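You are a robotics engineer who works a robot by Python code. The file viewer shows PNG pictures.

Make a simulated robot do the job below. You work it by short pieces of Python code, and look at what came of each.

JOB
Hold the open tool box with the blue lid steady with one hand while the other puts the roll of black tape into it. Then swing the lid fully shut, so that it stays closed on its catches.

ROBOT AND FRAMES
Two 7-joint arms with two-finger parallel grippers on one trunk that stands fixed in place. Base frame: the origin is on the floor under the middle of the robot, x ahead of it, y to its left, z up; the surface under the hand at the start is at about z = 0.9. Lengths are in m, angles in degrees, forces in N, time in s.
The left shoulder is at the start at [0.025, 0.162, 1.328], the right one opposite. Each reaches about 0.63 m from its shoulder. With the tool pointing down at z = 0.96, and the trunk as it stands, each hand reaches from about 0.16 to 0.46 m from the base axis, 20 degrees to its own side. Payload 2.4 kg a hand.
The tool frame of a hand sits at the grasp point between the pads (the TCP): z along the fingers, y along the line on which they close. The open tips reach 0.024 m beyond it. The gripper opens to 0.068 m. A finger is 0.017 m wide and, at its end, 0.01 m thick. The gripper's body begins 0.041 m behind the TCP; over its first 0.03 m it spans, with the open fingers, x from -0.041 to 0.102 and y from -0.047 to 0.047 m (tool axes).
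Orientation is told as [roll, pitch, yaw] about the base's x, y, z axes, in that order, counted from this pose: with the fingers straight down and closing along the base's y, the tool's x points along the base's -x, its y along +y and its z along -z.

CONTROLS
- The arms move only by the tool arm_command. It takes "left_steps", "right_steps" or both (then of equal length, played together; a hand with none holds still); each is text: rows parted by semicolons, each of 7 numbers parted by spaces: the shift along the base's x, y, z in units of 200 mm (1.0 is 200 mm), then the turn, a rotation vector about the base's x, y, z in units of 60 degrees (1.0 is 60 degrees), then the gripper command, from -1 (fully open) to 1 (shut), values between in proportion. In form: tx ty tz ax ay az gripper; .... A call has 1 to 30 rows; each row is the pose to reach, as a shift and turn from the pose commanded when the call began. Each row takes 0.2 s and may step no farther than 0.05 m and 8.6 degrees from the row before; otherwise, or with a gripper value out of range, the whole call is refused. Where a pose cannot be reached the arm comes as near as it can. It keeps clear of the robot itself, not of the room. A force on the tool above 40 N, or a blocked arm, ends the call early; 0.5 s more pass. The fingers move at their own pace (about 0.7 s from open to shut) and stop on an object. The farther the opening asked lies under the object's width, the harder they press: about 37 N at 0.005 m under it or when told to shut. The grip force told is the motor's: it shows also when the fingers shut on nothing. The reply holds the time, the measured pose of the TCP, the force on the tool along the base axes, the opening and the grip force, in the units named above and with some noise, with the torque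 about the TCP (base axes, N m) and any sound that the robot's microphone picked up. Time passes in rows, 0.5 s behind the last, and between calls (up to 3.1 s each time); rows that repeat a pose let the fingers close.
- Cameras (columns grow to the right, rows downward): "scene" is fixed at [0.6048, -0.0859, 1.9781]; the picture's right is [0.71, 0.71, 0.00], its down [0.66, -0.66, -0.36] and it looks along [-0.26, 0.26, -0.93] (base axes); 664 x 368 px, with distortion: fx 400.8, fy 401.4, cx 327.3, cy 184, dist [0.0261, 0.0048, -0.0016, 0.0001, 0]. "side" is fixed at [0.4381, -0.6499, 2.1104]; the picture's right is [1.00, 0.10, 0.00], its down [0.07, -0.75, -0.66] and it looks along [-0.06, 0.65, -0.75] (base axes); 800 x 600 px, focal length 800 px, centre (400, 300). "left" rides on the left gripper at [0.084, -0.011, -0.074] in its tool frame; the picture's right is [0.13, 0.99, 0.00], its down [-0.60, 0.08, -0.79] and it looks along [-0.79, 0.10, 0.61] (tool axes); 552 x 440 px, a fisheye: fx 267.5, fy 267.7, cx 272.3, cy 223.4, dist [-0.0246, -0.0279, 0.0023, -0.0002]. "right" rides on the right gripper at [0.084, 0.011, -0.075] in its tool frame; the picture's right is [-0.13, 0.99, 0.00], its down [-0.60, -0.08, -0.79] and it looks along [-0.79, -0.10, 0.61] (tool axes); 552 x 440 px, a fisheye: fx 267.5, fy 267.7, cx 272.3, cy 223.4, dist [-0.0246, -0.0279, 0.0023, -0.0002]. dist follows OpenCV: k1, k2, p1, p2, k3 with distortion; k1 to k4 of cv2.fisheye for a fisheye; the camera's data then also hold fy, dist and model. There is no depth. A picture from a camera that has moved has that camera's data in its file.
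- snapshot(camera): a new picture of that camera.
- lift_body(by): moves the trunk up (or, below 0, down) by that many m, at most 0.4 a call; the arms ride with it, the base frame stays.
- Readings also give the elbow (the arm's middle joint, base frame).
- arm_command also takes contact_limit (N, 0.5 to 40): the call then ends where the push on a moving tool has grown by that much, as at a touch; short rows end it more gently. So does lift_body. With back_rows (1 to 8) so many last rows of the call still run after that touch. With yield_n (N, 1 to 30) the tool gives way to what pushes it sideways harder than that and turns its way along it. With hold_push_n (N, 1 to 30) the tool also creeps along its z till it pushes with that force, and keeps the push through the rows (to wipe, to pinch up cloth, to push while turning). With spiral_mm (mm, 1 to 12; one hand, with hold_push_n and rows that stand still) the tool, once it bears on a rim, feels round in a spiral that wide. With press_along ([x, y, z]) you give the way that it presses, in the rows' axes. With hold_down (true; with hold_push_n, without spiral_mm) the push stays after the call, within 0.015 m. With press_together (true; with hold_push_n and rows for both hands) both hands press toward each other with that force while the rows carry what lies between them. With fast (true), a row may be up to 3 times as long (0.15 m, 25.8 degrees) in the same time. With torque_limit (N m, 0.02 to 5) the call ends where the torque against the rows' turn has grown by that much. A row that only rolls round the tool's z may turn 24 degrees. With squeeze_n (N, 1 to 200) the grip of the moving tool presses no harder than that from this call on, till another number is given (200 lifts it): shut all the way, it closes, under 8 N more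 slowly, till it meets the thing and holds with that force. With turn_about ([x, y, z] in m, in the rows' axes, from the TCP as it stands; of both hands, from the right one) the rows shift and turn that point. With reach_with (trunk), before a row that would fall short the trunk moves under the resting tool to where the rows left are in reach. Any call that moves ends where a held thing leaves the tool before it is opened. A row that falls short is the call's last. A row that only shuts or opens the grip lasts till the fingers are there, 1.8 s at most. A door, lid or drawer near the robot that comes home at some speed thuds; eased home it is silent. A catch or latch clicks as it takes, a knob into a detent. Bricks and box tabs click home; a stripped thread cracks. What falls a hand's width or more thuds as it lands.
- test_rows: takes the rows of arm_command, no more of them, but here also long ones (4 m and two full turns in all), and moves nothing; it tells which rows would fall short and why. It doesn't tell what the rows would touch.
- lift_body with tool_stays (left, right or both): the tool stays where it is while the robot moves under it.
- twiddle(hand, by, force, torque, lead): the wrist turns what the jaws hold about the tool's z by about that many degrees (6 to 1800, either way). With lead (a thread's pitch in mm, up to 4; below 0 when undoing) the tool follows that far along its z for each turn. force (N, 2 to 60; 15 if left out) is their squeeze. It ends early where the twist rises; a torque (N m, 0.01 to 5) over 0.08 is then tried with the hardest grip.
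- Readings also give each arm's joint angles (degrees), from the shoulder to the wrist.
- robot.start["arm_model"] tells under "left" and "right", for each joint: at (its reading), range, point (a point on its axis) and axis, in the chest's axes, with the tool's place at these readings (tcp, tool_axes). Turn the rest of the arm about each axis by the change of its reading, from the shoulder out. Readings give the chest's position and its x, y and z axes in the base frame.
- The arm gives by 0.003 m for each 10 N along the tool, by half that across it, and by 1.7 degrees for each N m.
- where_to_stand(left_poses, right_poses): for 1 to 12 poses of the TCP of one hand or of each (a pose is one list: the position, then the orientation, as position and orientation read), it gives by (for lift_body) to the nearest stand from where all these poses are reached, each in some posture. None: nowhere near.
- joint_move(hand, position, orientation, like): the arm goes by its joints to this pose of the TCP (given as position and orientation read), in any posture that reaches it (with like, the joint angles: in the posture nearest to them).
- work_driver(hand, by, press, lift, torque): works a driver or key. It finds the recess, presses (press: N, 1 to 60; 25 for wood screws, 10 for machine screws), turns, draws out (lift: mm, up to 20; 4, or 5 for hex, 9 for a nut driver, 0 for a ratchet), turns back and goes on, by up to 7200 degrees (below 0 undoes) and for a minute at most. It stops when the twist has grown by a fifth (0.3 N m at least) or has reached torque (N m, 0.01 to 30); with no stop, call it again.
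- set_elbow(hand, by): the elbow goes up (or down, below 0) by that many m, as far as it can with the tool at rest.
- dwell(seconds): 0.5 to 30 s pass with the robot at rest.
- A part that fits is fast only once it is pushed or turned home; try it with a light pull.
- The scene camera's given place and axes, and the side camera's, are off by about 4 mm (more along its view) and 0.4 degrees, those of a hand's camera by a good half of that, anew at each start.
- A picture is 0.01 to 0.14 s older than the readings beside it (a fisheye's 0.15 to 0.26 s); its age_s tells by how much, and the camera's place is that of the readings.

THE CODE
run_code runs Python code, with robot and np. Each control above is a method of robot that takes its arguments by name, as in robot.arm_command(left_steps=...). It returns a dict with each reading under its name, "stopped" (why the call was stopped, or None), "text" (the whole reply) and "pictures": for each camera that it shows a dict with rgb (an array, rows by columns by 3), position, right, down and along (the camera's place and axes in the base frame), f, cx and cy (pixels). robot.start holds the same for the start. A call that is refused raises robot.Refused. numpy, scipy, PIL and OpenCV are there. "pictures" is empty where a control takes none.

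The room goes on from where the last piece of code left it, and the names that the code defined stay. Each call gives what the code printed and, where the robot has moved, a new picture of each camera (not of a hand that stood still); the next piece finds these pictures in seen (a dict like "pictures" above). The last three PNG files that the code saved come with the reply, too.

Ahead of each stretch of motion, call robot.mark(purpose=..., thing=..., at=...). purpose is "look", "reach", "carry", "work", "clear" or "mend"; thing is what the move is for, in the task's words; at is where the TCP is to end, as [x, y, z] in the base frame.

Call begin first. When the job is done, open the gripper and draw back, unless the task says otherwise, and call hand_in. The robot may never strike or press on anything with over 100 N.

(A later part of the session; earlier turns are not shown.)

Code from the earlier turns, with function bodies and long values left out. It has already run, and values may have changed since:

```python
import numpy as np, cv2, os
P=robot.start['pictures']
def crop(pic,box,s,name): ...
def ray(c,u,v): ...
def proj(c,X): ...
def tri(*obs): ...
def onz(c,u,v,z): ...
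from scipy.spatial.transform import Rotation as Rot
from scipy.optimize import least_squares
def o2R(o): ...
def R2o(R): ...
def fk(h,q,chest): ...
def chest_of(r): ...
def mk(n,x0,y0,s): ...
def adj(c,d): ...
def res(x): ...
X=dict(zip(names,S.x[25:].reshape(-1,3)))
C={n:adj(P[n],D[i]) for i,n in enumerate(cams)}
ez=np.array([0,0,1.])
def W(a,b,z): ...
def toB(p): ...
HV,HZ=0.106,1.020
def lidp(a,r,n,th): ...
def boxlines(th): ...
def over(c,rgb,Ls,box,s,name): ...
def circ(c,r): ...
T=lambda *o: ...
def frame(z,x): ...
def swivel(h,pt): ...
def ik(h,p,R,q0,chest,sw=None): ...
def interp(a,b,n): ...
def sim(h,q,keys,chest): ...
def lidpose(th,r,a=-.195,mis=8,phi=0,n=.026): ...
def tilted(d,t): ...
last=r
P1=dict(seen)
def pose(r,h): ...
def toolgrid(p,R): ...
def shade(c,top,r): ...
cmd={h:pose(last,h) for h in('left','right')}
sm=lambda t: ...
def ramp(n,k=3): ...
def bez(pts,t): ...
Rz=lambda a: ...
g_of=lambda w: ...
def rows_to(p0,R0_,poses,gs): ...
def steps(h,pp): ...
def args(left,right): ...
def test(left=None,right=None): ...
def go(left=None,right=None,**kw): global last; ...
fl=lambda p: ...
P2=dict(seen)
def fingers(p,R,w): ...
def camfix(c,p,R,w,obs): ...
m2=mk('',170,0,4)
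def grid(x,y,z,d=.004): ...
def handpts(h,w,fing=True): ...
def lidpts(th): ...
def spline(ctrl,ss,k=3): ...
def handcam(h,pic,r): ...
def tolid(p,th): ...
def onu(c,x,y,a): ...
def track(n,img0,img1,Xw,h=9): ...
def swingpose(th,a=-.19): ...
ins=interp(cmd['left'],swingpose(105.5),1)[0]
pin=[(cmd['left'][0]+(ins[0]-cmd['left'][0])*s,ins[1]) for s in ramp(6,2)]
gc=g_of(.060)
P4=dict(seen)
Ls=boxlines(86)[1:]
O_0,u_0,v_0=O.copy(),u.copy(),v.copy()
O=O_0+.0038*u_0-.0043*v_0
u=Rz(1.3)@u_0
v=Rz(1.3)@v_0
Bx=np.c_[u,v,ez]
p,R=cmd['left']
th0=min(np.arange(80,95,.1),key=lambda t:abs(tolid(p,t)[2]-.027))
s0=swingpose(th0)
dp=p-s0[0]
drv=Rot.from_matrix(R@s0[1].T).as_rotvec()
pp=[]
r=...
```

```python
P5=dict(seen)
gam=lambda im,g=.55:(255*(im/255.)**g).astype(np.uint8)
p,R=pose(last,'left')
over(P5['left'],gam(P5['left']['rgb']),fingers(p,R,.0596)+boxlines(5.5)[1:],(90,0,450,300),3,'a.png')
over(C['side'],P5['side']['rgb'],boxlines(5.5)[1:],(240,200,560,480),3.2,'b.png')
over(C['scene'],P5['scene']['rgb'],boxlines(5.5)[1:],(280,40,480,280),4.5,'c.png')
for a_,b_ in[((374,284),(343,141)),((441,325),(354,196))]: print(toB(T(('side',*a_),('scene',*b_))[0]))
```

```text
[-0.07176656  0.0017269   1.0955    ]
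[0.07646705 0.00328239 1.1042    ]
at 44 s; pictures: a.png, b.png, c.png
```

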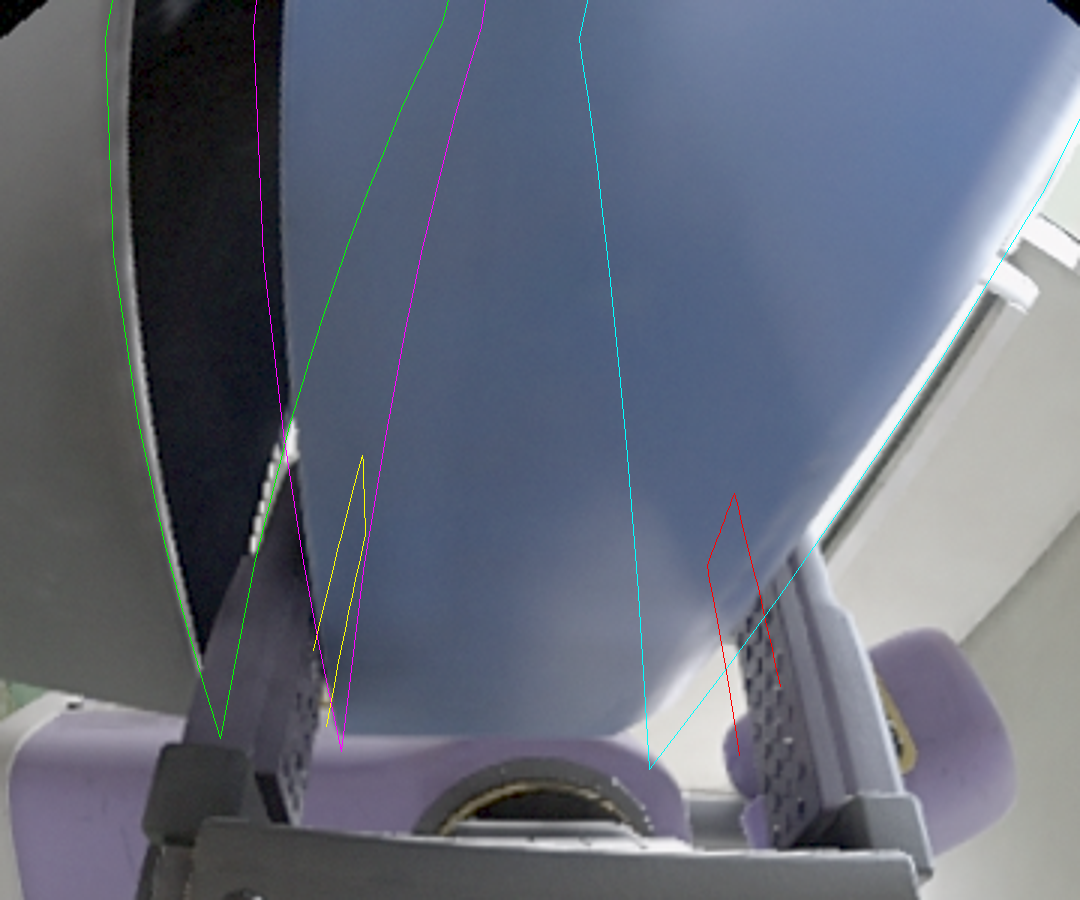

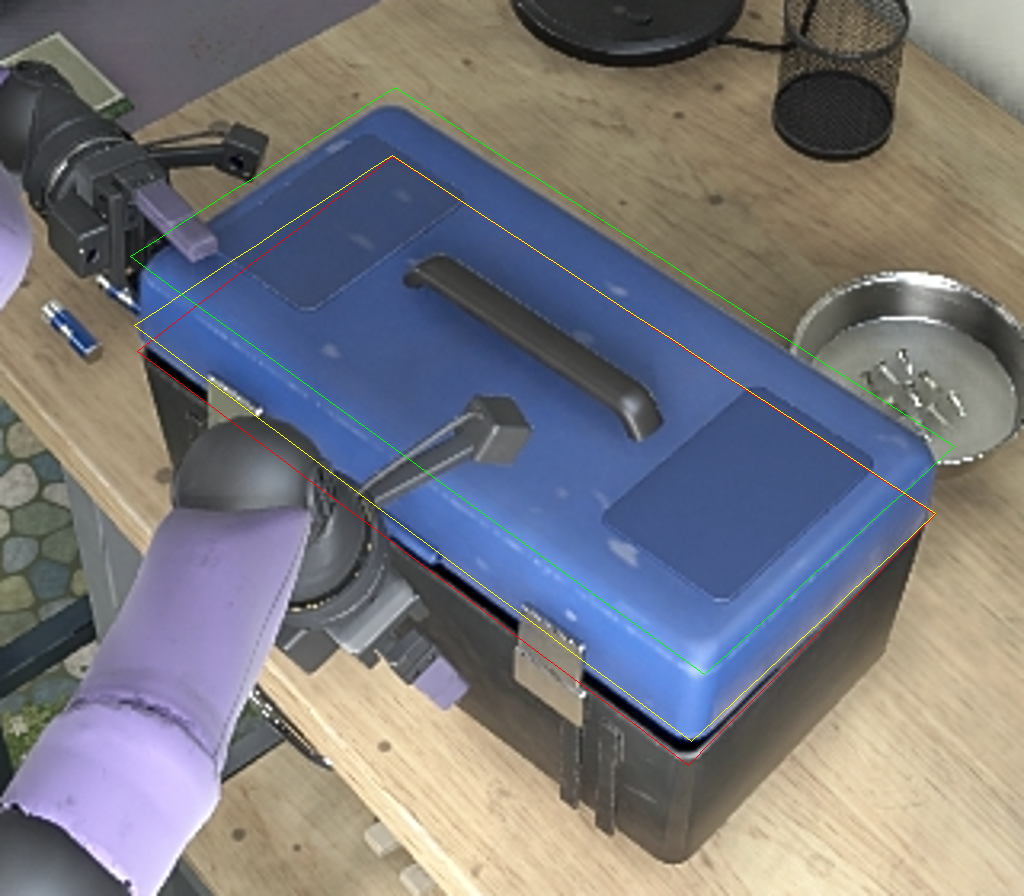

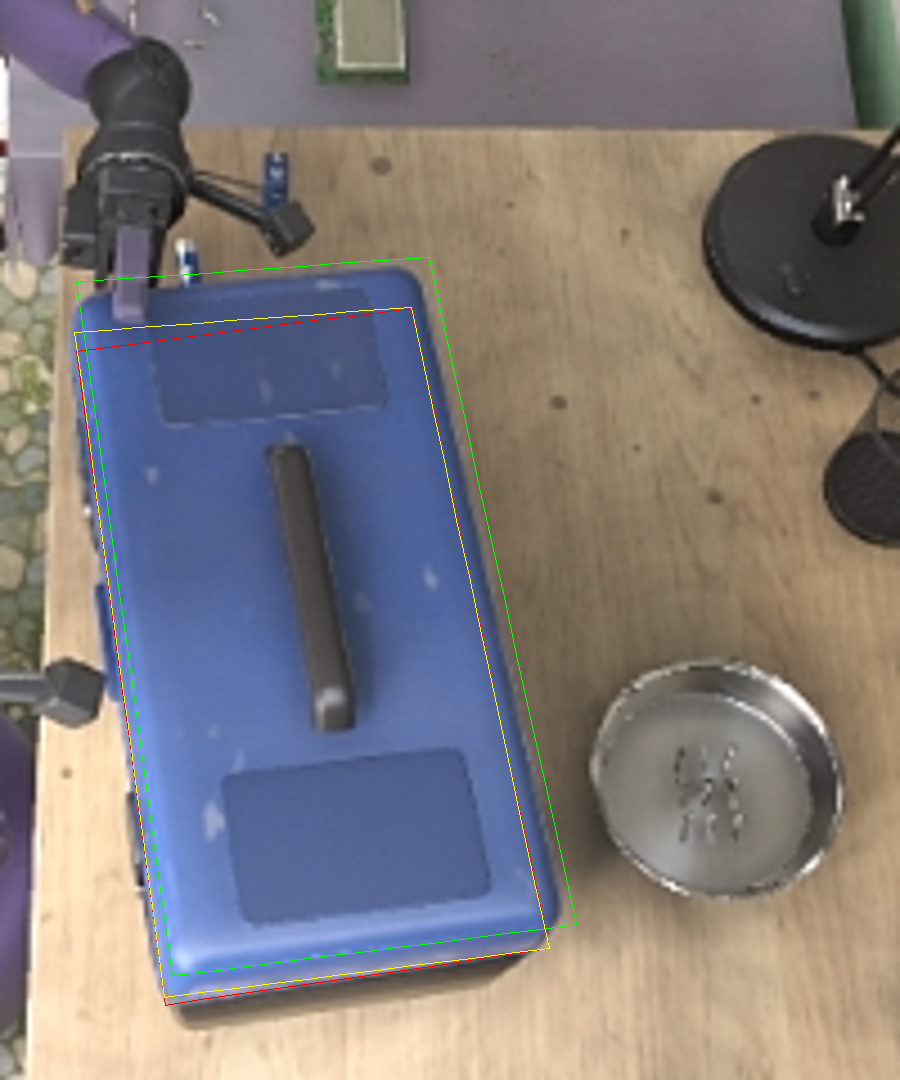

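```python
p,R=cmd['left'];N=12
dd=[.003,.008,.014,.02,.026,.032,.039,.049,.062,.075,.085,.09]
pl3=[(p-d*u-ez*.004*min(1,d/.022),R) for d in dd]
p,R=cmd['right'];above=W(.015,-.08,1.118)
pr3=[(a,R) for a in spline([p,W(.06,-.15,1.13),W(.02,-.09,1.135),above],ramp(N,3))]
gr=[-1+2*min(1,(i+1)/6) for i in range(N)]
if test((pl3+[pl3[-1]],gc),(pr3+[(above-.035*ez,R)],1)):
    robot.mark(purpose='reach',thing='blue lid of the tool box',at=fl(above))
    r=go((pl3,[gc]*7+[-1]*5),(pr3,gr))
```

```text
left 13 (np.float64(0.013), np.float64(0.0))
right 13 (np.float64(0.035), np.float64(0.0))
every row is in reach
left aim [0.0979 0.3331 1.0633] [  91.2   -6.5 -136.6] box [-0.2752 -0.0734  1.0695]
right aim [0.3278 0.1478 1.118 ] [   0.    22.  -134.6] box [ 0.0144 -0.0816  1.1174]
time_s: 47.6
left_position: [0.0984, 0.3257, 1.0695]
left_orientation: [93.4, -6.2, -137.0]
left_force: [8.1, -3.6, 23.6]
left_ft_torque: [0.02, -0.4, -0.13]
left_opening: 0.0647
left_grasp_force: 0.0
left_joint angles: [70.0, 146.8, -111.3, 112.5, 12.8, 90.9, -33.8]
left_elbow: [-0.1317, 0.3118, 1.197]
right_position: [0.3263, 0.1469, 1.1174]
right_orientation: [0.2, 22.0, -134.8]
right_force: [0.6, 0.4, -0.3]
right_ft_torque: [-0.01, 0.01, 0.05]
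right_opening: 0.0006
right_grasp_force: 0.1
right_joint angles: [135.0, -5.6, -99.2, 81.2, -62.9, 67.8, 39.8]
right_elbow: [0.2253, -0.1121, 1.2709]
left joints allow a turn about the tool's z of: [140.0, -230.0]
right joints allow a turn about the tool's z of: [160.0, -210.0]
trunk travel left (down, up): [-0.34, 0.509]
chest position: [0.0275, -0.0008, 1.1284]
chest axes: [[0.9955, 0.0, -0.0947], [0.0, 1.0, 0.0005], [0.0947, -0.0005, 0.9955]]
at 48 s; pictures: scene, right, left, side
```

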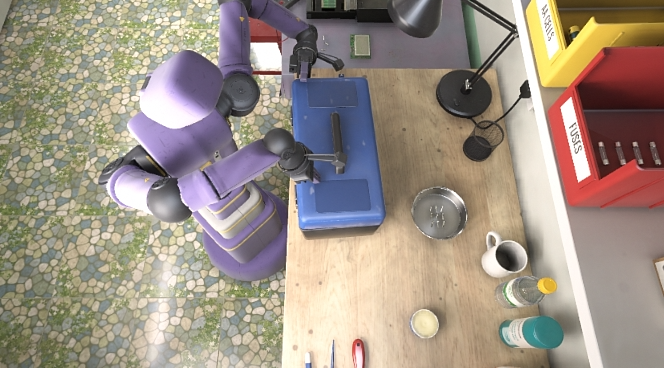

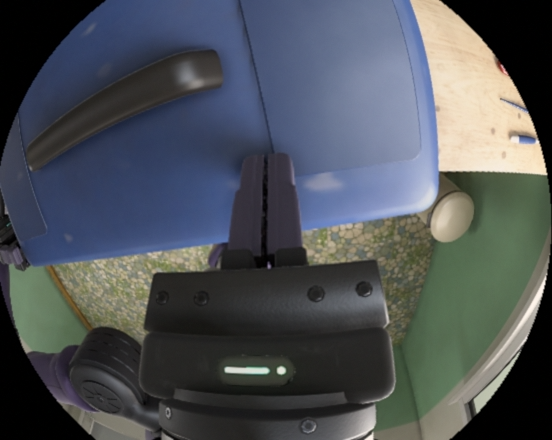

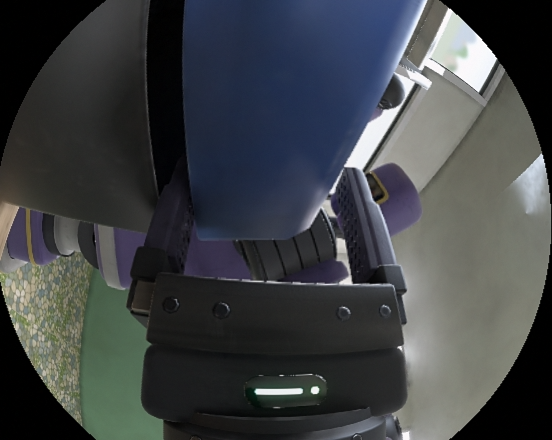

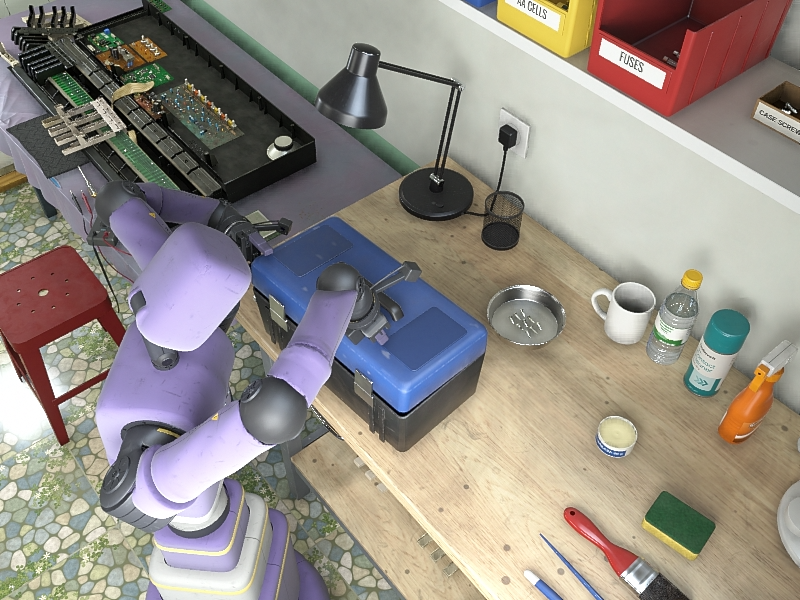

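```python
P6=dict(seen);r6=last
c2=P2['left']
for nm,a_ in[('fuse L end',(44,32)),('fuse R end',(197,40))]: print(nm,toB(onz(c2,*m2(*a_)[1:],.901)).round(3))
for nm,a_ in[('AA1 R',(173,63)),('AA2 R',(171,105))]: print(nm,toB(onz(c2,*a_,.905)).round(3))
for a_ in[(375,18),(396,10),(385,35),(405,28)]: print('fuse',toB(onz(P1['left'],*a_,.901)).round(3))
crop({'rgb':gam(P6['side']['rgb'],.8)},(200,190,520,470),3.2,'a.png')
crop({'rgb':gam(P6['scene']['rgb'],.8)},(270,40,430,260),5,'b.png')
p,R=pose(last,'left')
over(P6['left'],gam(P6['left']['rgb']),fingers(p,R,.0647),(0,0,450,300),2.5,'c.png')
```

```text
fuse L end [-0.29   0.04   0.901]
fuse R end [-0.256  0.035  0.901]
AA1 R [-0.296 -0.016  0.905]
AA2 R [-0.302 -0.063  0.905]
fuse [-0.254  0.033  0.901]
fuse [-0.292  0.038  0.901]
fuse [-0.249  0.063  0.901]
fuse [-0.285  0.07   0.901]
at 48 s; pictures: a.png, b.png, c.png
```

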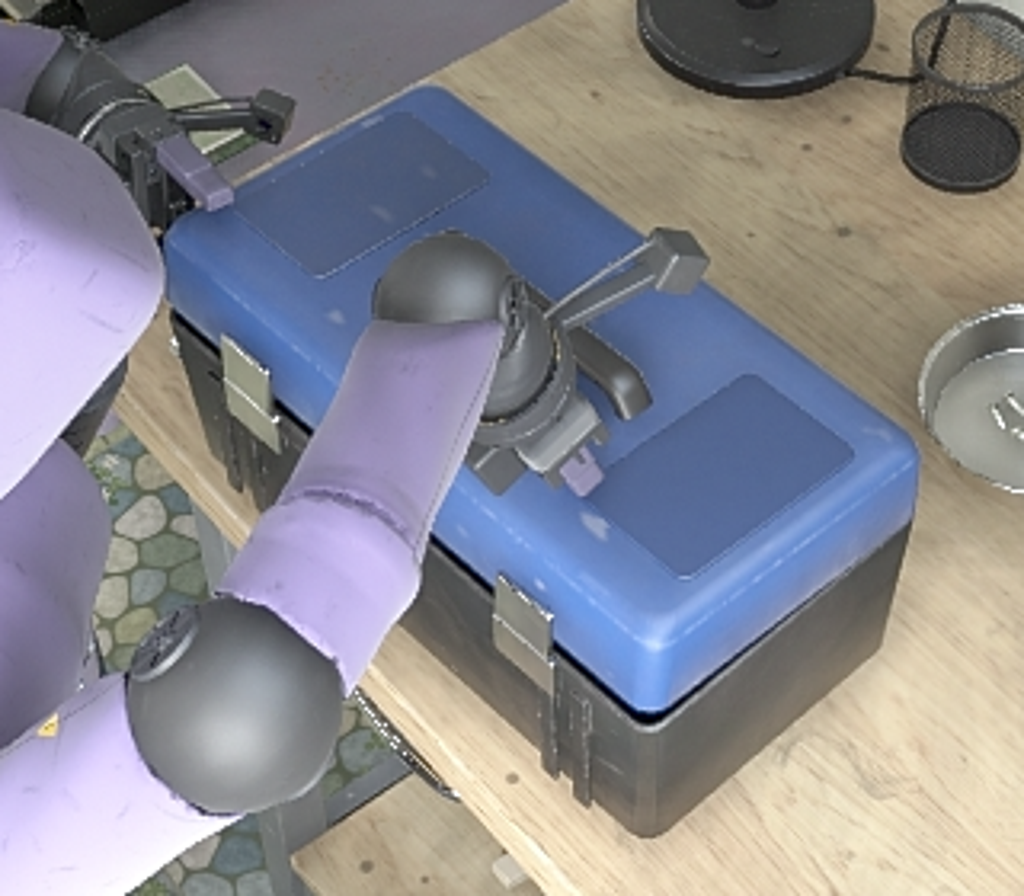

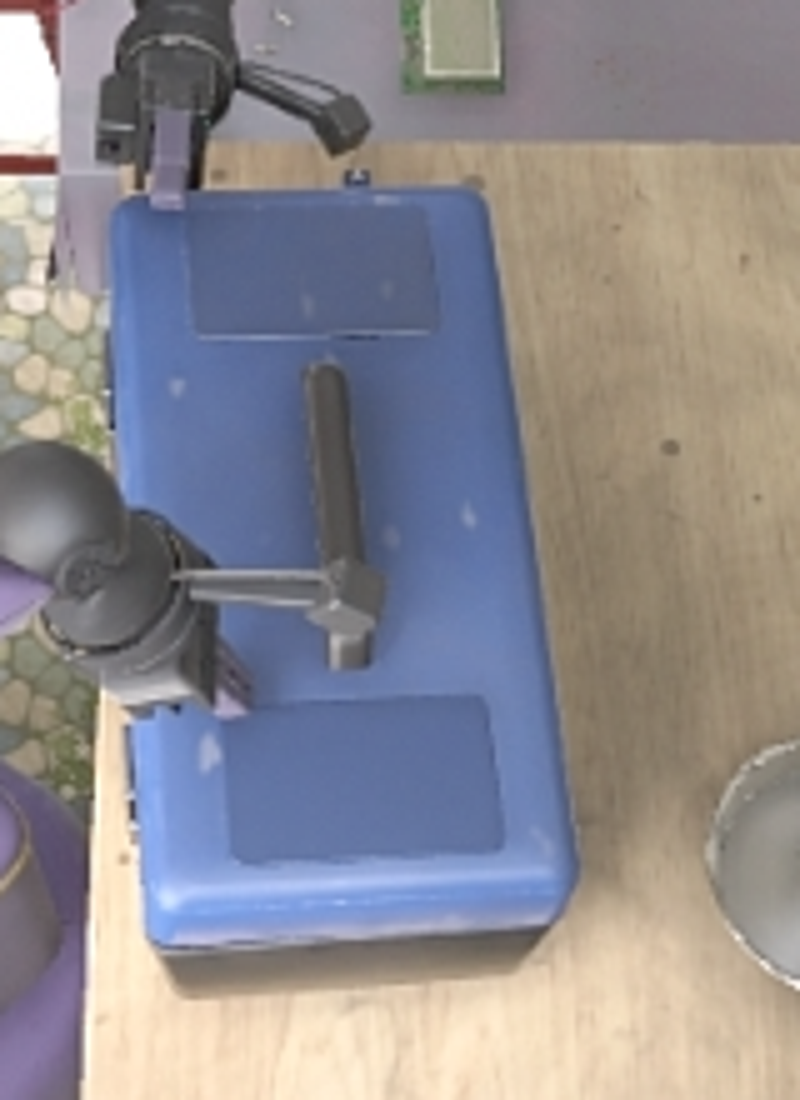

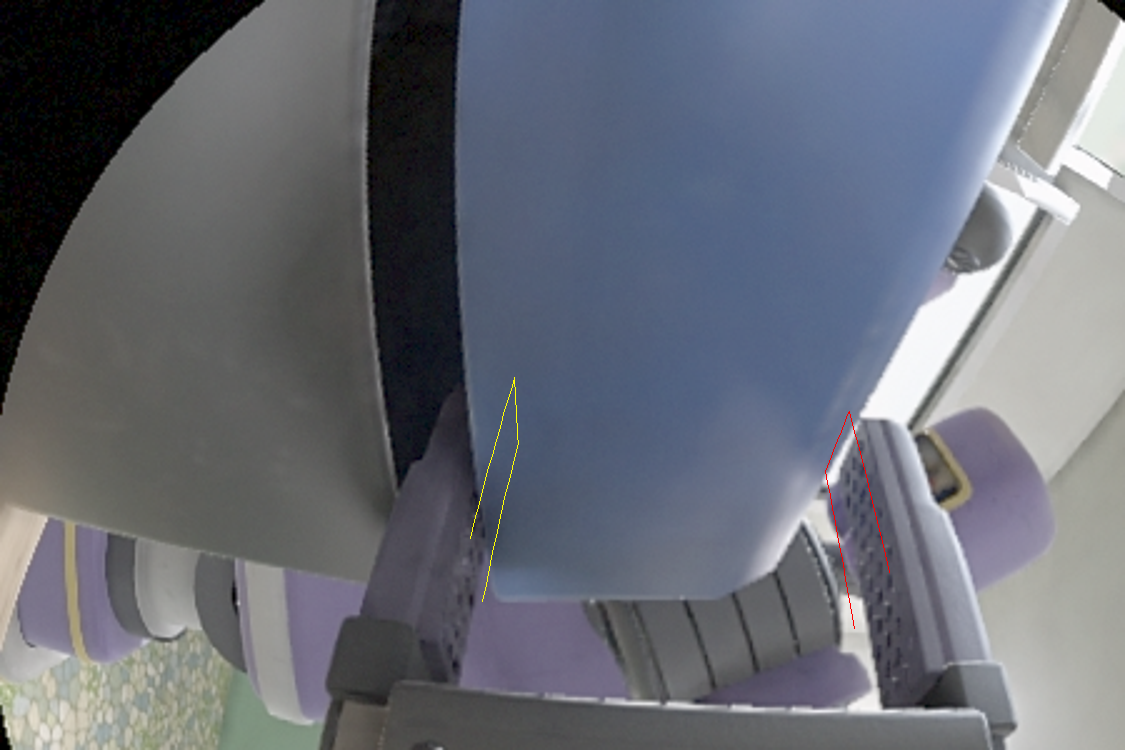

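```python
s5=mk('side',240,200,3.2);c5=mk('scene',280,40,4.5);s6=mk('side',200,190,3.2);c6=mk('scene',270,40,5)
F5={'lFR':[s5(305,310),c5(165,423)],'lBR':[s5(464,199),c5(387,403)],'rBL':[s5(760,388),c5(460,748)],'rFR':[s5(725,602),c5(246,922)],'rBR':[s5(873,462),c5(490,896)],'sR':[s5(624,553),c5(214,820)],'sL':[s5(330,351),c5(151,474)],'sB':[s5(619,290),c5(430,576)]}
F6={'lFR':[s6(320,277),c6(197,336)],'lBR':[s6(487,177),c6(440,333)],'rBL':[s6(752,374),c6(487,697)],'rFR':[s6(684,578),c6(234,862)],'rBR':[s6(853,454),c6(505,849)],'sR':[s6(596,524),c6(209,752)],'sL':[s6(335,316),c6(177,386)]}
Y5={k:toB(T(*o)[0]) for k,o in F5.items()};Y6={k:toB(T(*o)[0]) for k,o in F6.items()}
for k in Y6: print(k,Y5[k].round(4),Y6[k].round(4))
def fitpose(F):
    def f(x): return np.concatenate([proj(C[n],O+Bx@(Rz(x[2])@Y5[k]+[x[0],x[1],x[3]*(HV-Y5[k][1])/.21]))[0]-[a_,b_] for k in F for n,a_,b_ in F[k]])
    s=least_squares(f,np.zeros(4));return s.x,np.sqrt(np.mean(s.fun**2))
x6,e=fitpose(F6);print(x6.round(4),e)
print('left tcp in box',Rz(-x6[2])@(toB(last['left_position'])-[x6[0],x6[1],0]))
for b_ in(-.09,.035,.065): print('bottom left end',(Rz(x6[2])@[-.19,b_,0]+[x6[0],x6[1],0]).round(3))
for a_ in(-.19,.19):
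    w_=O+Bx@(Rz(x6[2])@[a_,-.094,0]+[x6[0],x6[1],0]);print('to bench edge',(w_[0]+w_[1]-.362)/2**.5)
over(C['side'],gam(P6['side']['rgb'],.8),fingers(*pose(last,'left'),.0647)+fingers(*pose(last,'left'),.0847),(210,195,330,300),8,'a.png')
over(C['side'],gam(P5['side']['rgb'],.8),fingers(np.array([0.1686,0.2765,1.0674]),o2R([92.6,-6.7,-136.7]),.0596),(230,210,350,315),8,'b.png')
```

```text
lFR [-0.1048 -0.0603  1.0899] [-0.1837 -0.0683  1.0902]
lBR [-0.1065  0.066   1.0764] [-0.1783  0.0573  1.0759]
rBL [0.1023 0.0671 1.079 ] [0.0288 0.045  1.0772]
rFR [ 0.1791 -0.0578  1.0905] [ 0.0973 -0.0875  1.0906]
rBR [0.1797 0.0656 1.082 ] [0.104  0.0394 1.0758]
sR [ 0.1231 -0.066   1.0868] [ 0.0422 -0.0918  1.0903]
sL [-0.0744 -0.0721  1.0904] [-0.157  -0.0821  1.0894]
[-7.7500e-02 -1.5600e-02 -4.1944e+00 -1.2000e-03] 0.44365465469476123
left tcp in box [-0.19298433 -0.07206734  1.0695    ]
bottom left end [-0.274 -0.091  0.   ]
bottom left end [-0.264  0.033  0.   ]
bottom left end [-0.262  0.063  0.   ]
to bench edge 0.022265478378078647
to bench edge 0.050864936177907154
at 48 s; pictures: a.png, b.png
```

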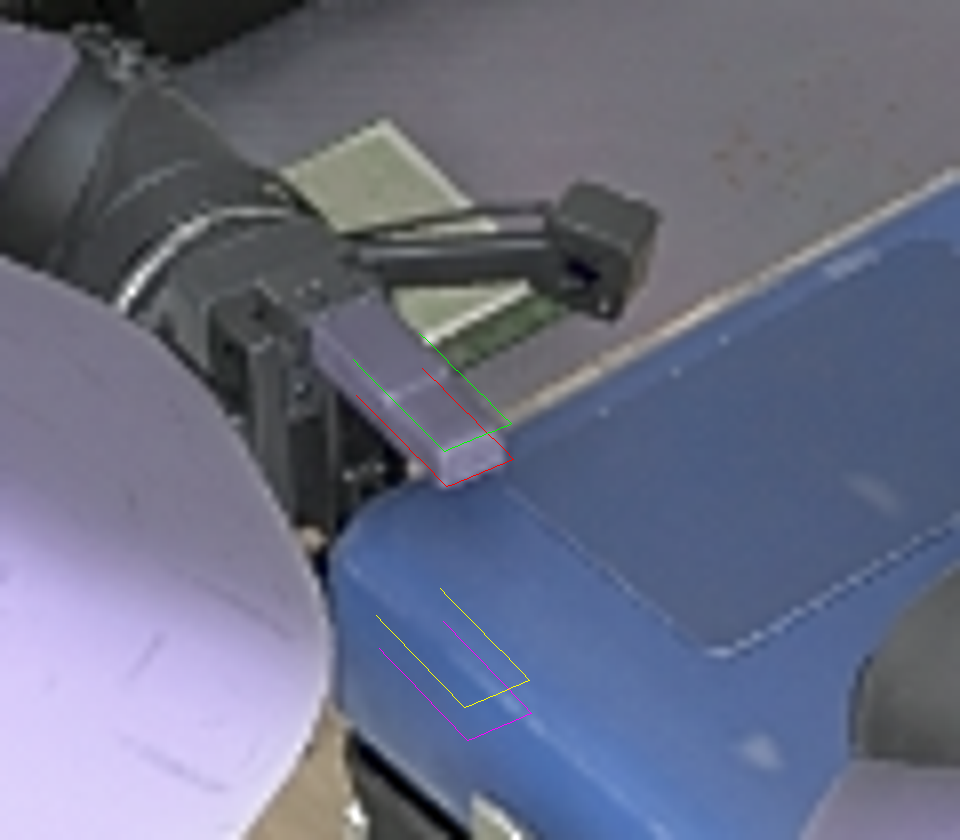

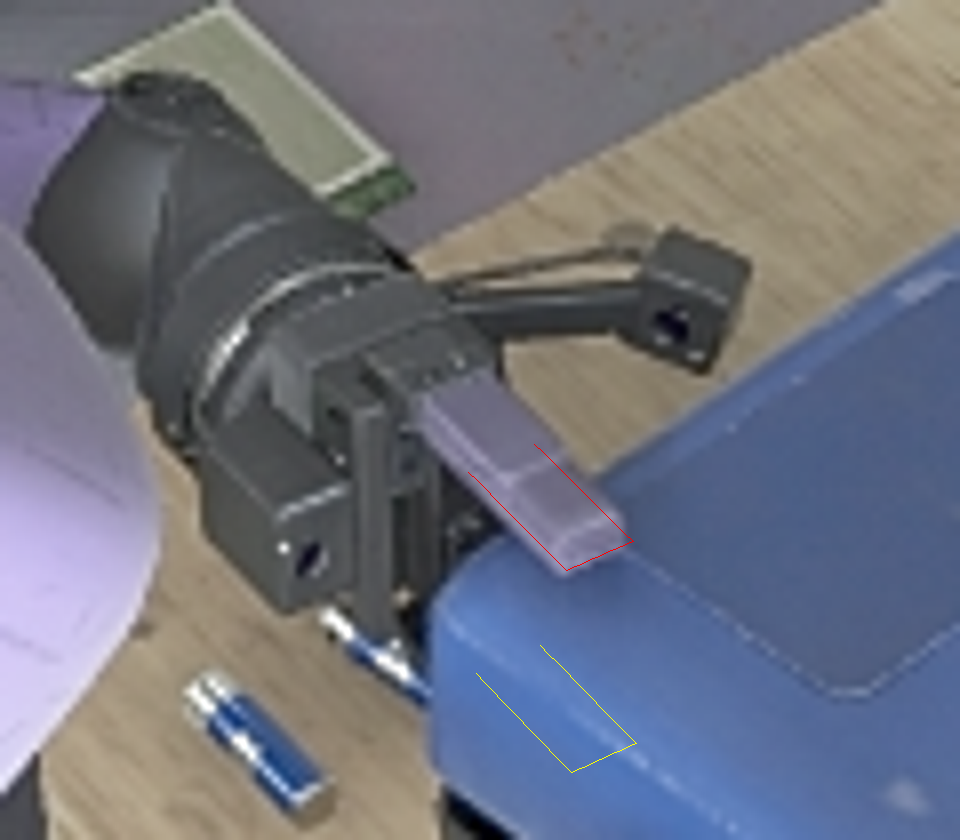

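```python
p,R=cmd['left'];pR,RR=cmd['right']
tl=p+.004*u-.004*v+.0055*ez;tr=pR+.022*ez
robot.mark(purpose='mend',thing='tool box with the blue lid',at=fl(tl))
pl4=[(p+(tl-p)*s,R) for s in(.3,.7,1,1)];pr4=[(pR+(tr-pR)*s,RR) for s in(.4,.8,1,1)]
r=go((pl4,[gc,gc,gc,1]),(pr4,1),squeeze_n=20)
```

```text
left aim [0.0987 0.3275 1.0688] [  91.2   -6.5 -136.6] box [-0.2776 -0.0756  1.0698]
right aim [0.3278 0.1478 1.14  ] [   0.    22.  -134.6] box [ 0.0142 -0.0814  1.14  ]
time_s: 49.9
left_position: [0.0951, 0.3253, 1.0698]
left_orientation: [92.6, -6.5, -136.9]
left_force: [-1.8, -0.6, -0.2]
left_ft_torque: [0.07, -0.02, -0.02]
left_opening: 0.0551
left_grasp_force: 18.0
left_joint angles: [63.7, 146.0, -111.6, 114.0, 15.4, 91.3, -38.9]
left_elbow: [-0.1216, 0.3166, 1.2119]
right_position: [0.3263, 0.1471, 1.14]
right_orientation: [0.2, 22.0, -134.7]
right_force: [-0.7, -0.2, -0.1]
right_ft_torque: [-0.02, 0.0, 0.01]
right_opening: 0.0006
right_grasp_force: 0.1
right_joint angles: [136.3, -5.4, -97.3, 77.6, -61.0, 71.4, 37.0]
right_elbow: [0.2233, -0.115, 1.277]
left joints allow a turn about the tool's z of: [130.0, -240.0]
right joints allow a turn about the tool's z of: [170.0, -210.0]
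trunk travel left (down, up): [-0.34, 0.509]
chest position: [0.0238, 0.0024, 1.1283]
chest axes: [[0.9957, -0.0002, -0.0927], [0.0, 1.0, -0.0025], [0.0927, 0.0024, 0.9957]]
at 50 s; pictures: scene, right, left, side
```

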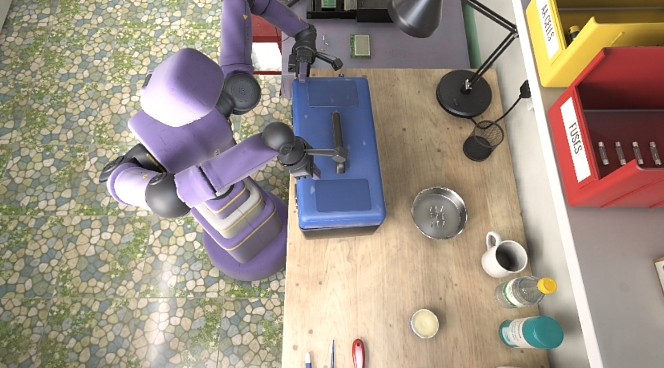

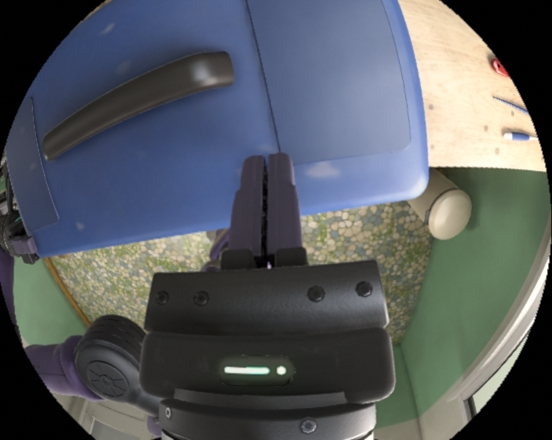

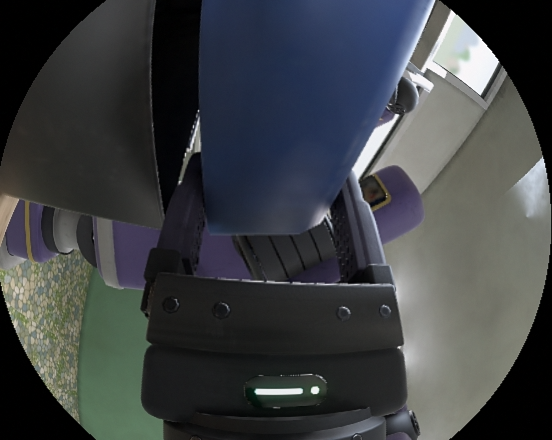

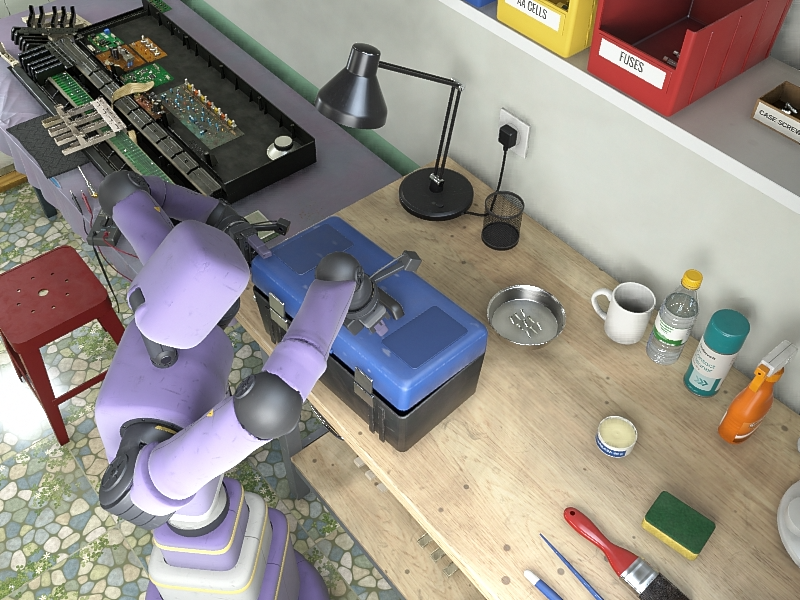

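```python
p,R=cmd['left'];d=.081*u+.011*v+.0015*ez
pp=[(p+d*s,Rz(2.9*s)@R) for s in ramp(12,3)]
if test((pp,1)):
    robot.mark(purpose='mend',thing='tool box with the blue lid',at=fl(pp[-1][0]))
    r=go((pp,1))
```

```text
left 12 (np.float64(0.0091), np.float64(0.32))
every row is in reach
left aim [0.1704 0.2882 1.0703] [  91.2   -6.5 -133.7] box [-0.1961 -0.0634  1.071 ]
time_s: 52.7
left_position: [0.1679, 0.2867, 1.071]
left_orientation: [92.5, -6.6, -133.6]
left_force: [-3.2, 1.9, -1.6]
left_ft_torque: [0.12, 0.03, -0.04]
left_opening: 0.0548
left_grasp_force: 18.3
left_joint angles: [55.6, 140.3, -102.5, 129.9, 27.9, 71.3, -47.1]
left_elbow: [-0.0918, 0.3363, 1.2275]
right_position: [0.326, 0.1473, 1.14]
right_orientation: [0.3, 21.9, -134.7]
right_force: [0.1, 0.3, 0.6]
right_ft_torque: [-0.06, 0.0, -0.02]
right_opening: 0.0006
right_grasp_force: 0.0
right_joint angles: [136.3, -5.2, -97.3, 77.9, -61.0, 71.3, 37.1]
right_elbow: [0.2214, -0.1155, 1.281]
left joints allow a turn about the tool's z of: [150.0, -250.0]
trunk travel left (down, up): [-0.34, 0.509]
chest position: [0.0242, 0.0043, 1.1286]
chest axes: [[0.9957, -0.0003, -0.0925], [0.0, 1.0, -0.0032], [0.0925, 0.0032, 0.9957]]
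at 53 s; pictures: scene, left, side
```

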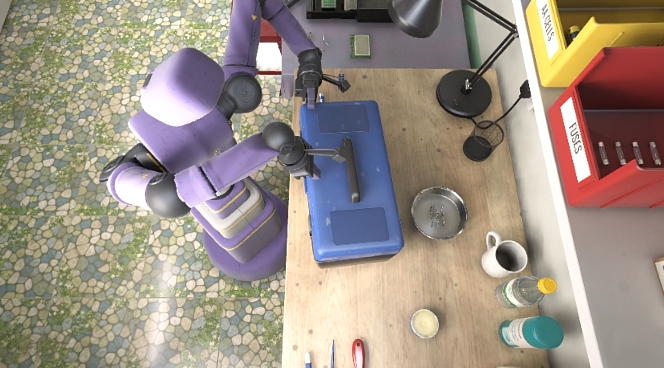

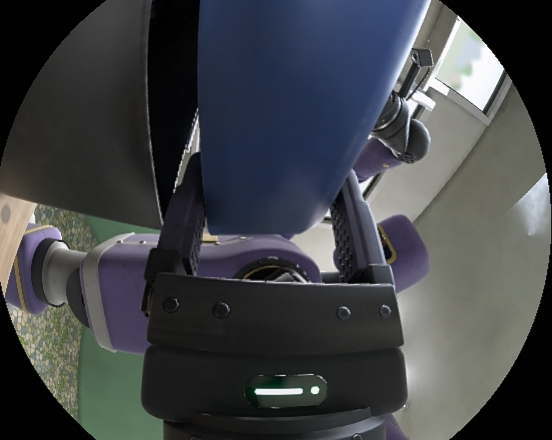

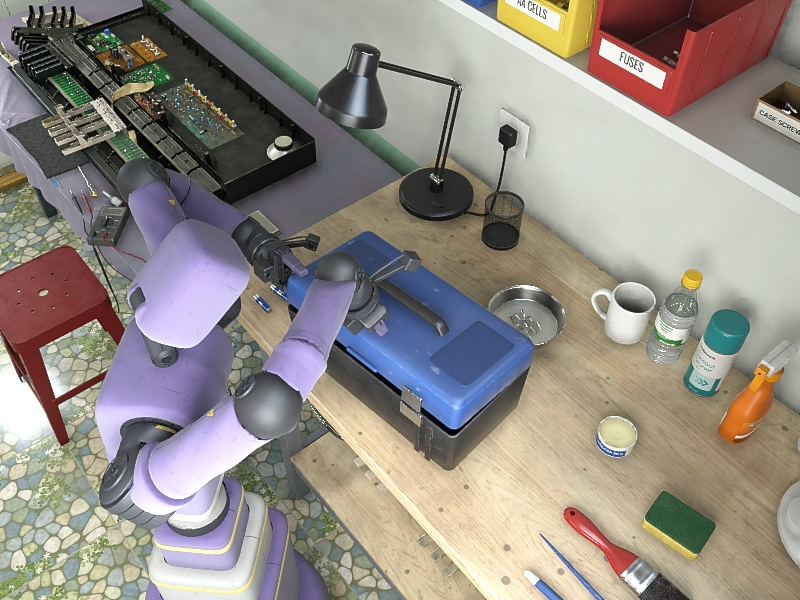

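```python
P7=dict(seen)
def shift_now(ref):
    pics={n:robot.snapshot(camera=n)['pictures'][n] for n in('scene','side')}
    out=[track(n,ref[n]['rgb'],pics[n]['rgb'],Xw,8) for n in pics for Xw in(W(.198,-.1,1.04),W(.075,0,1.1))]
    print(out);return np.median(out,0)
p,R=cmd['left']
robot.mark(purpose='clear',thing='blue lid of the tool box',at=fl(p-.08*u))
pp=[(p,R)]+[(p-d*u+.0005*ez,R) for d in(.003,.009,.015)]
r=go((pp,g_of(.0605)))
sh=shift_now(P7);print(sh)
if np.linalg.norm(sh)<.005:
    p,R=cmd['left']
    pp=[(p-d*u,R) for d in(.004,.010,.016,.022,.028)]
    r=go((pp,g_of(.0605)));print(shift_now(P7))
```

```text
left aim [0.1583 0.2971 1.0708] [  91.2   -6.5 -133.7] box [-0.2091 -0.0637  1.0713]
time_s: 54.5
left_position: [0.1573, 0.2942, 1.0713]
left_orientation: [92.4, -6.7, -133.7]
left_force: [0.6, -1.4, -3.0]
left_ft_torque: [0.03, -0.05, 0.06]
left_opening: 0.0613
left_grasp_force: 1.8
left_joint angles: [55.4, 141.7, -104.3, 127.6, 26.5, 75.3, -46.6]
left_elbow: [-0.0948, 0.3314, 1.2309]
right_position: [0.3262, 0.1475, 1.14]
right_orientation: [0.3, 21.9, -134.7]
right_force: [0.6, -0.1, 0.2]
right_ft_torque: [-0.01, -0.01, 0.0]
right_opening: 0.0006
right_grasp_force: 0.0
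right_joint angles: [136.5, -5.4, -97.2, 78.0, -61.0, 71.3, 37.4]
right_elbow: [0.2205, -0.1153, 1.2782]
left joints allow a turn about the tool's z of: [150.0, -240.0]
trunk travel left (down, up): [-0.341, 0.508]
chest position: [0.0263, 0.0032, 1.1288]
chest axes: [[0.9956, -0.0003, -0.0939], [0.0001, 1.0, -0.0026], [0.0939, 0.0026, 0.9956]]
[array([-0.001 , -0.0003,  0.    ]), array([-0.0007, -0.0011,  0.    ]), array([-0.0008, -0.0014,  0.    ]), array([-0.0004, -0.0016,  0.    ])]
[-0.00075 -0.00125  0.     ]
left aim [0.1358 0.3138 1.0708] [  91.2   -6.5 -133.7] box [-0.2383 -0.0651  1.0712]
time_s: 56.0
left_position: [0.133, 0.3104, 1.0712]
left_orientation: [92.3, -6.7, -133.7]
left_force: [0.0, 0.0, -0.6]
left_ft_torque: [0.02, -0.02, -0.03]
left_opening: 0.0608
left_grasp_force: 0.1
left_joint angles: [55.4, 143.2, -107.3, 122.2, 24.1, 82.4, -45.6]
left_elbow: [-0.0992, 0.3259, 1.2347]
right_position: [0.3264, 0.1471, 1.1399]
right_orientation: [0.2, 21.9, -134.8]
right_force: [-0.8, 0.3, 0.3]
right_ft_torque: [-0.01, 0.01, -0.04]
right_opening: 0.0006
right_grasp_force: 0.0
right_joint angles: [136.4, -5.3, -97.3, 77.9, -61.0, 71.3, 37.2]
right_elbow: [0.2205, -0.1153, 1.2782]
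left joints allow a turn about the tool's z of: [140.0, -240.0]
trunk travel left (down, up): [-0.341, 0.508]
chest position: [0.025, 0.0028, 1.1282]
chest axes: [[0.9956, -0.0002, -0.0933], [-0.0001, 1.0, -0.0027], [0.0933, 0.0027, 0.9956]]
heard: click
[array([-0.0016, -0.0007,  0.    ]), array([ 0.0004, -0.0081,  0.    ]), array([ 0.0038, -0.0181,  0.    ]), array([ 0.0021, -0.0137,  0.    ])]
[ 0.00125 -0.0109   0.     ]
at 56 s; pictures: scene, left, side
```

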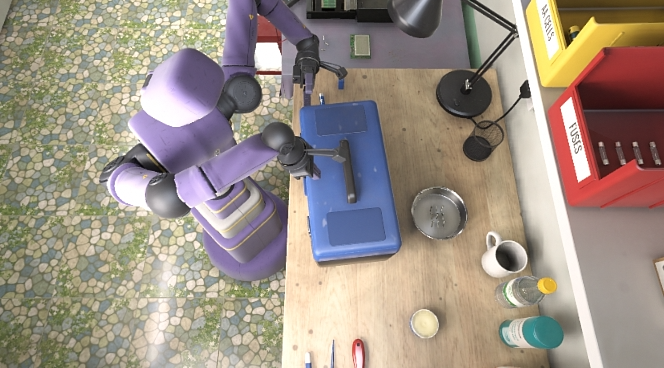

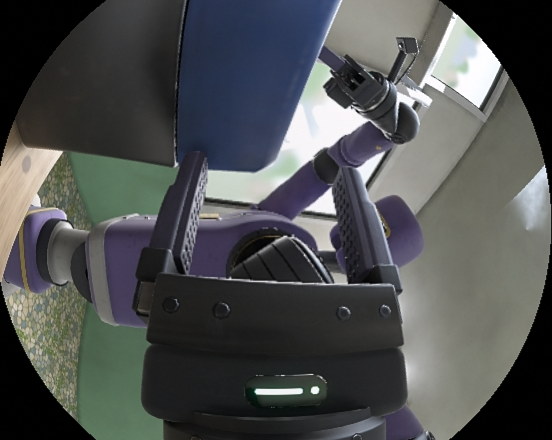

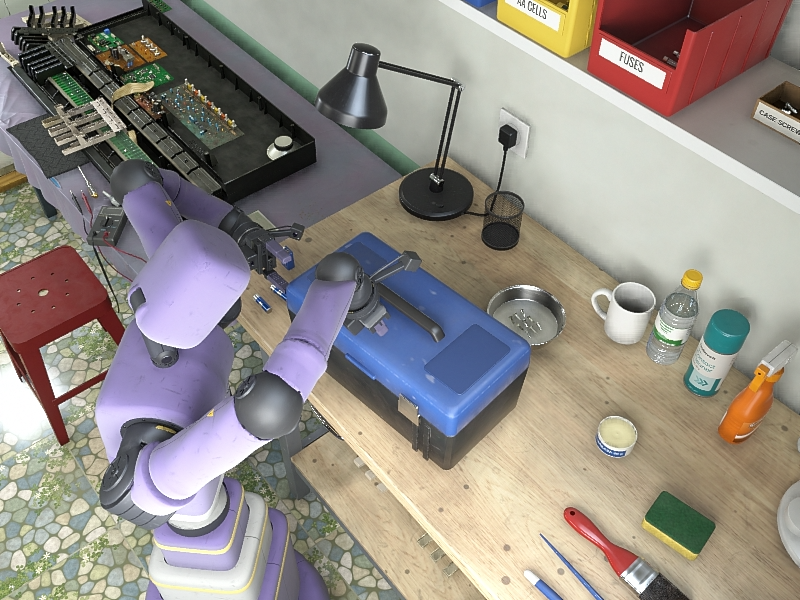

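```python
P8=dict(seen)
crop({'rgb':gam(P8['left']['rgb'])},(110,0,300,190),5,'a.png')
crop({'rgb':gam(P8['side']['rgb'],.8)},(330,310,550,480),4.5,'b.png')
```

```text
at 56 s; pictures: a.png, b.png
```

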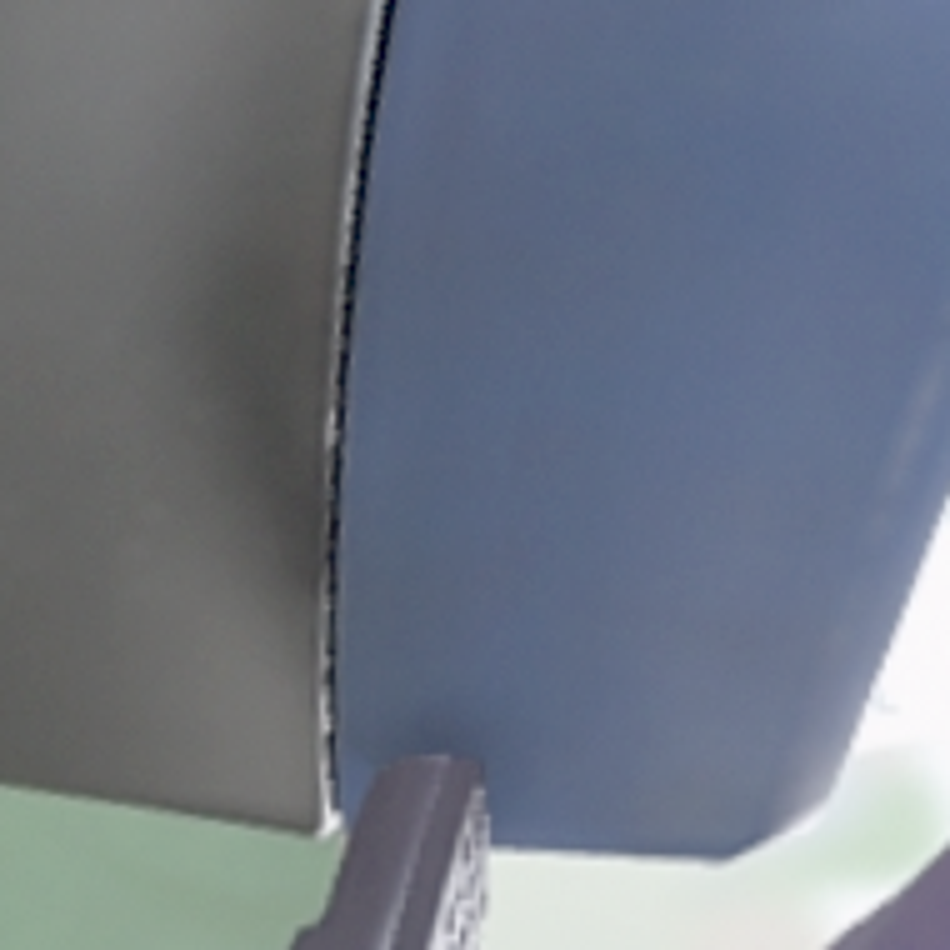

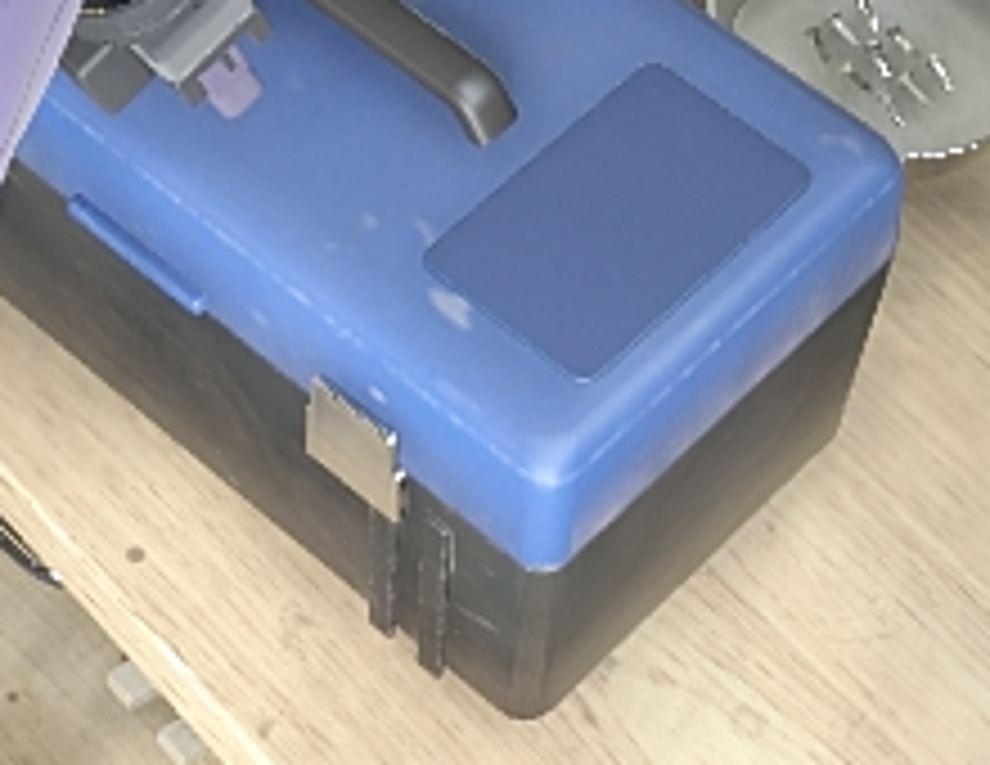

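```python
p,R=cmd['right']
robot.mark(purpose='work',thing='blue lid of the tool box',at=fl([p[0],p[1],1.098]))
pp=[(np.array([p[0],p[1],z]),R) for z in list(np.arange(1.135,1.104,-.005))+list(np.arange(1.102,1.0885,-.0015))]
r=go(right=(pp,1),contact_limit=18)
crop({'rgb':gam(robot.snapshot(camera='left')['pictures']['left']['rgb'])},(110,0,300,190),5,'a.png')
```

```text
right aim [0.3278 0.1478 1.0885] [   0.    22.  -134.6] box [ 0.0149 -0.081   1.104 ]
time_s: 58.7
left_position: [0.1346, 0.3113, 1.071]
left_orientation: [92.3, -6.7, -133.7]
left_force: [-0.5, -0.4, 0.0]
left_ft_torque: [0.03, 0.01, 0.01]
left_opening: 0.0608
left_grasp_force: 0.1
left_joint angles: [55.5, 143.0, -107.3, 122.1, 24.1, 82.3, -45.6]
left_elbow: [-0.0972, 0.3237, 1.2336]
right_position: [0.3271, 0.1471, 1.104]
right_orientation: [0.2, 22.5, -134.9]
right_force: [1.0, 2.2, 3.7]
right_ft_torque: [0.03, -0.05, 0.04]
right_opening: 0.0006
right_grasp_force: 0.0
right_joint angles: [133.9, -4.3, -100.4, 84.7, -65.1, 65.1, 41.8]
right_elbow: [0.2304, -0.1193, 1.2723]
right joints allow a turn about the tool's z of: [170.0, -210.0]
trunk travel left (down, up): [-0.341, 0.508]
chest position: [0.0251, 0.0031, 1.1281]
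chest axes: [[0.9956, -0.0003, -0.0934], [0.0, 1.0, -0.0029], [0.0934, 0.0029, 0.9956]]
stopped in row 11 (right hand): the force on the tool changed by as much as was asked; the commanded pose now lies on the row's line, as far along as the tool got
at 59 s; pictures: scene, right, side, a.png
```

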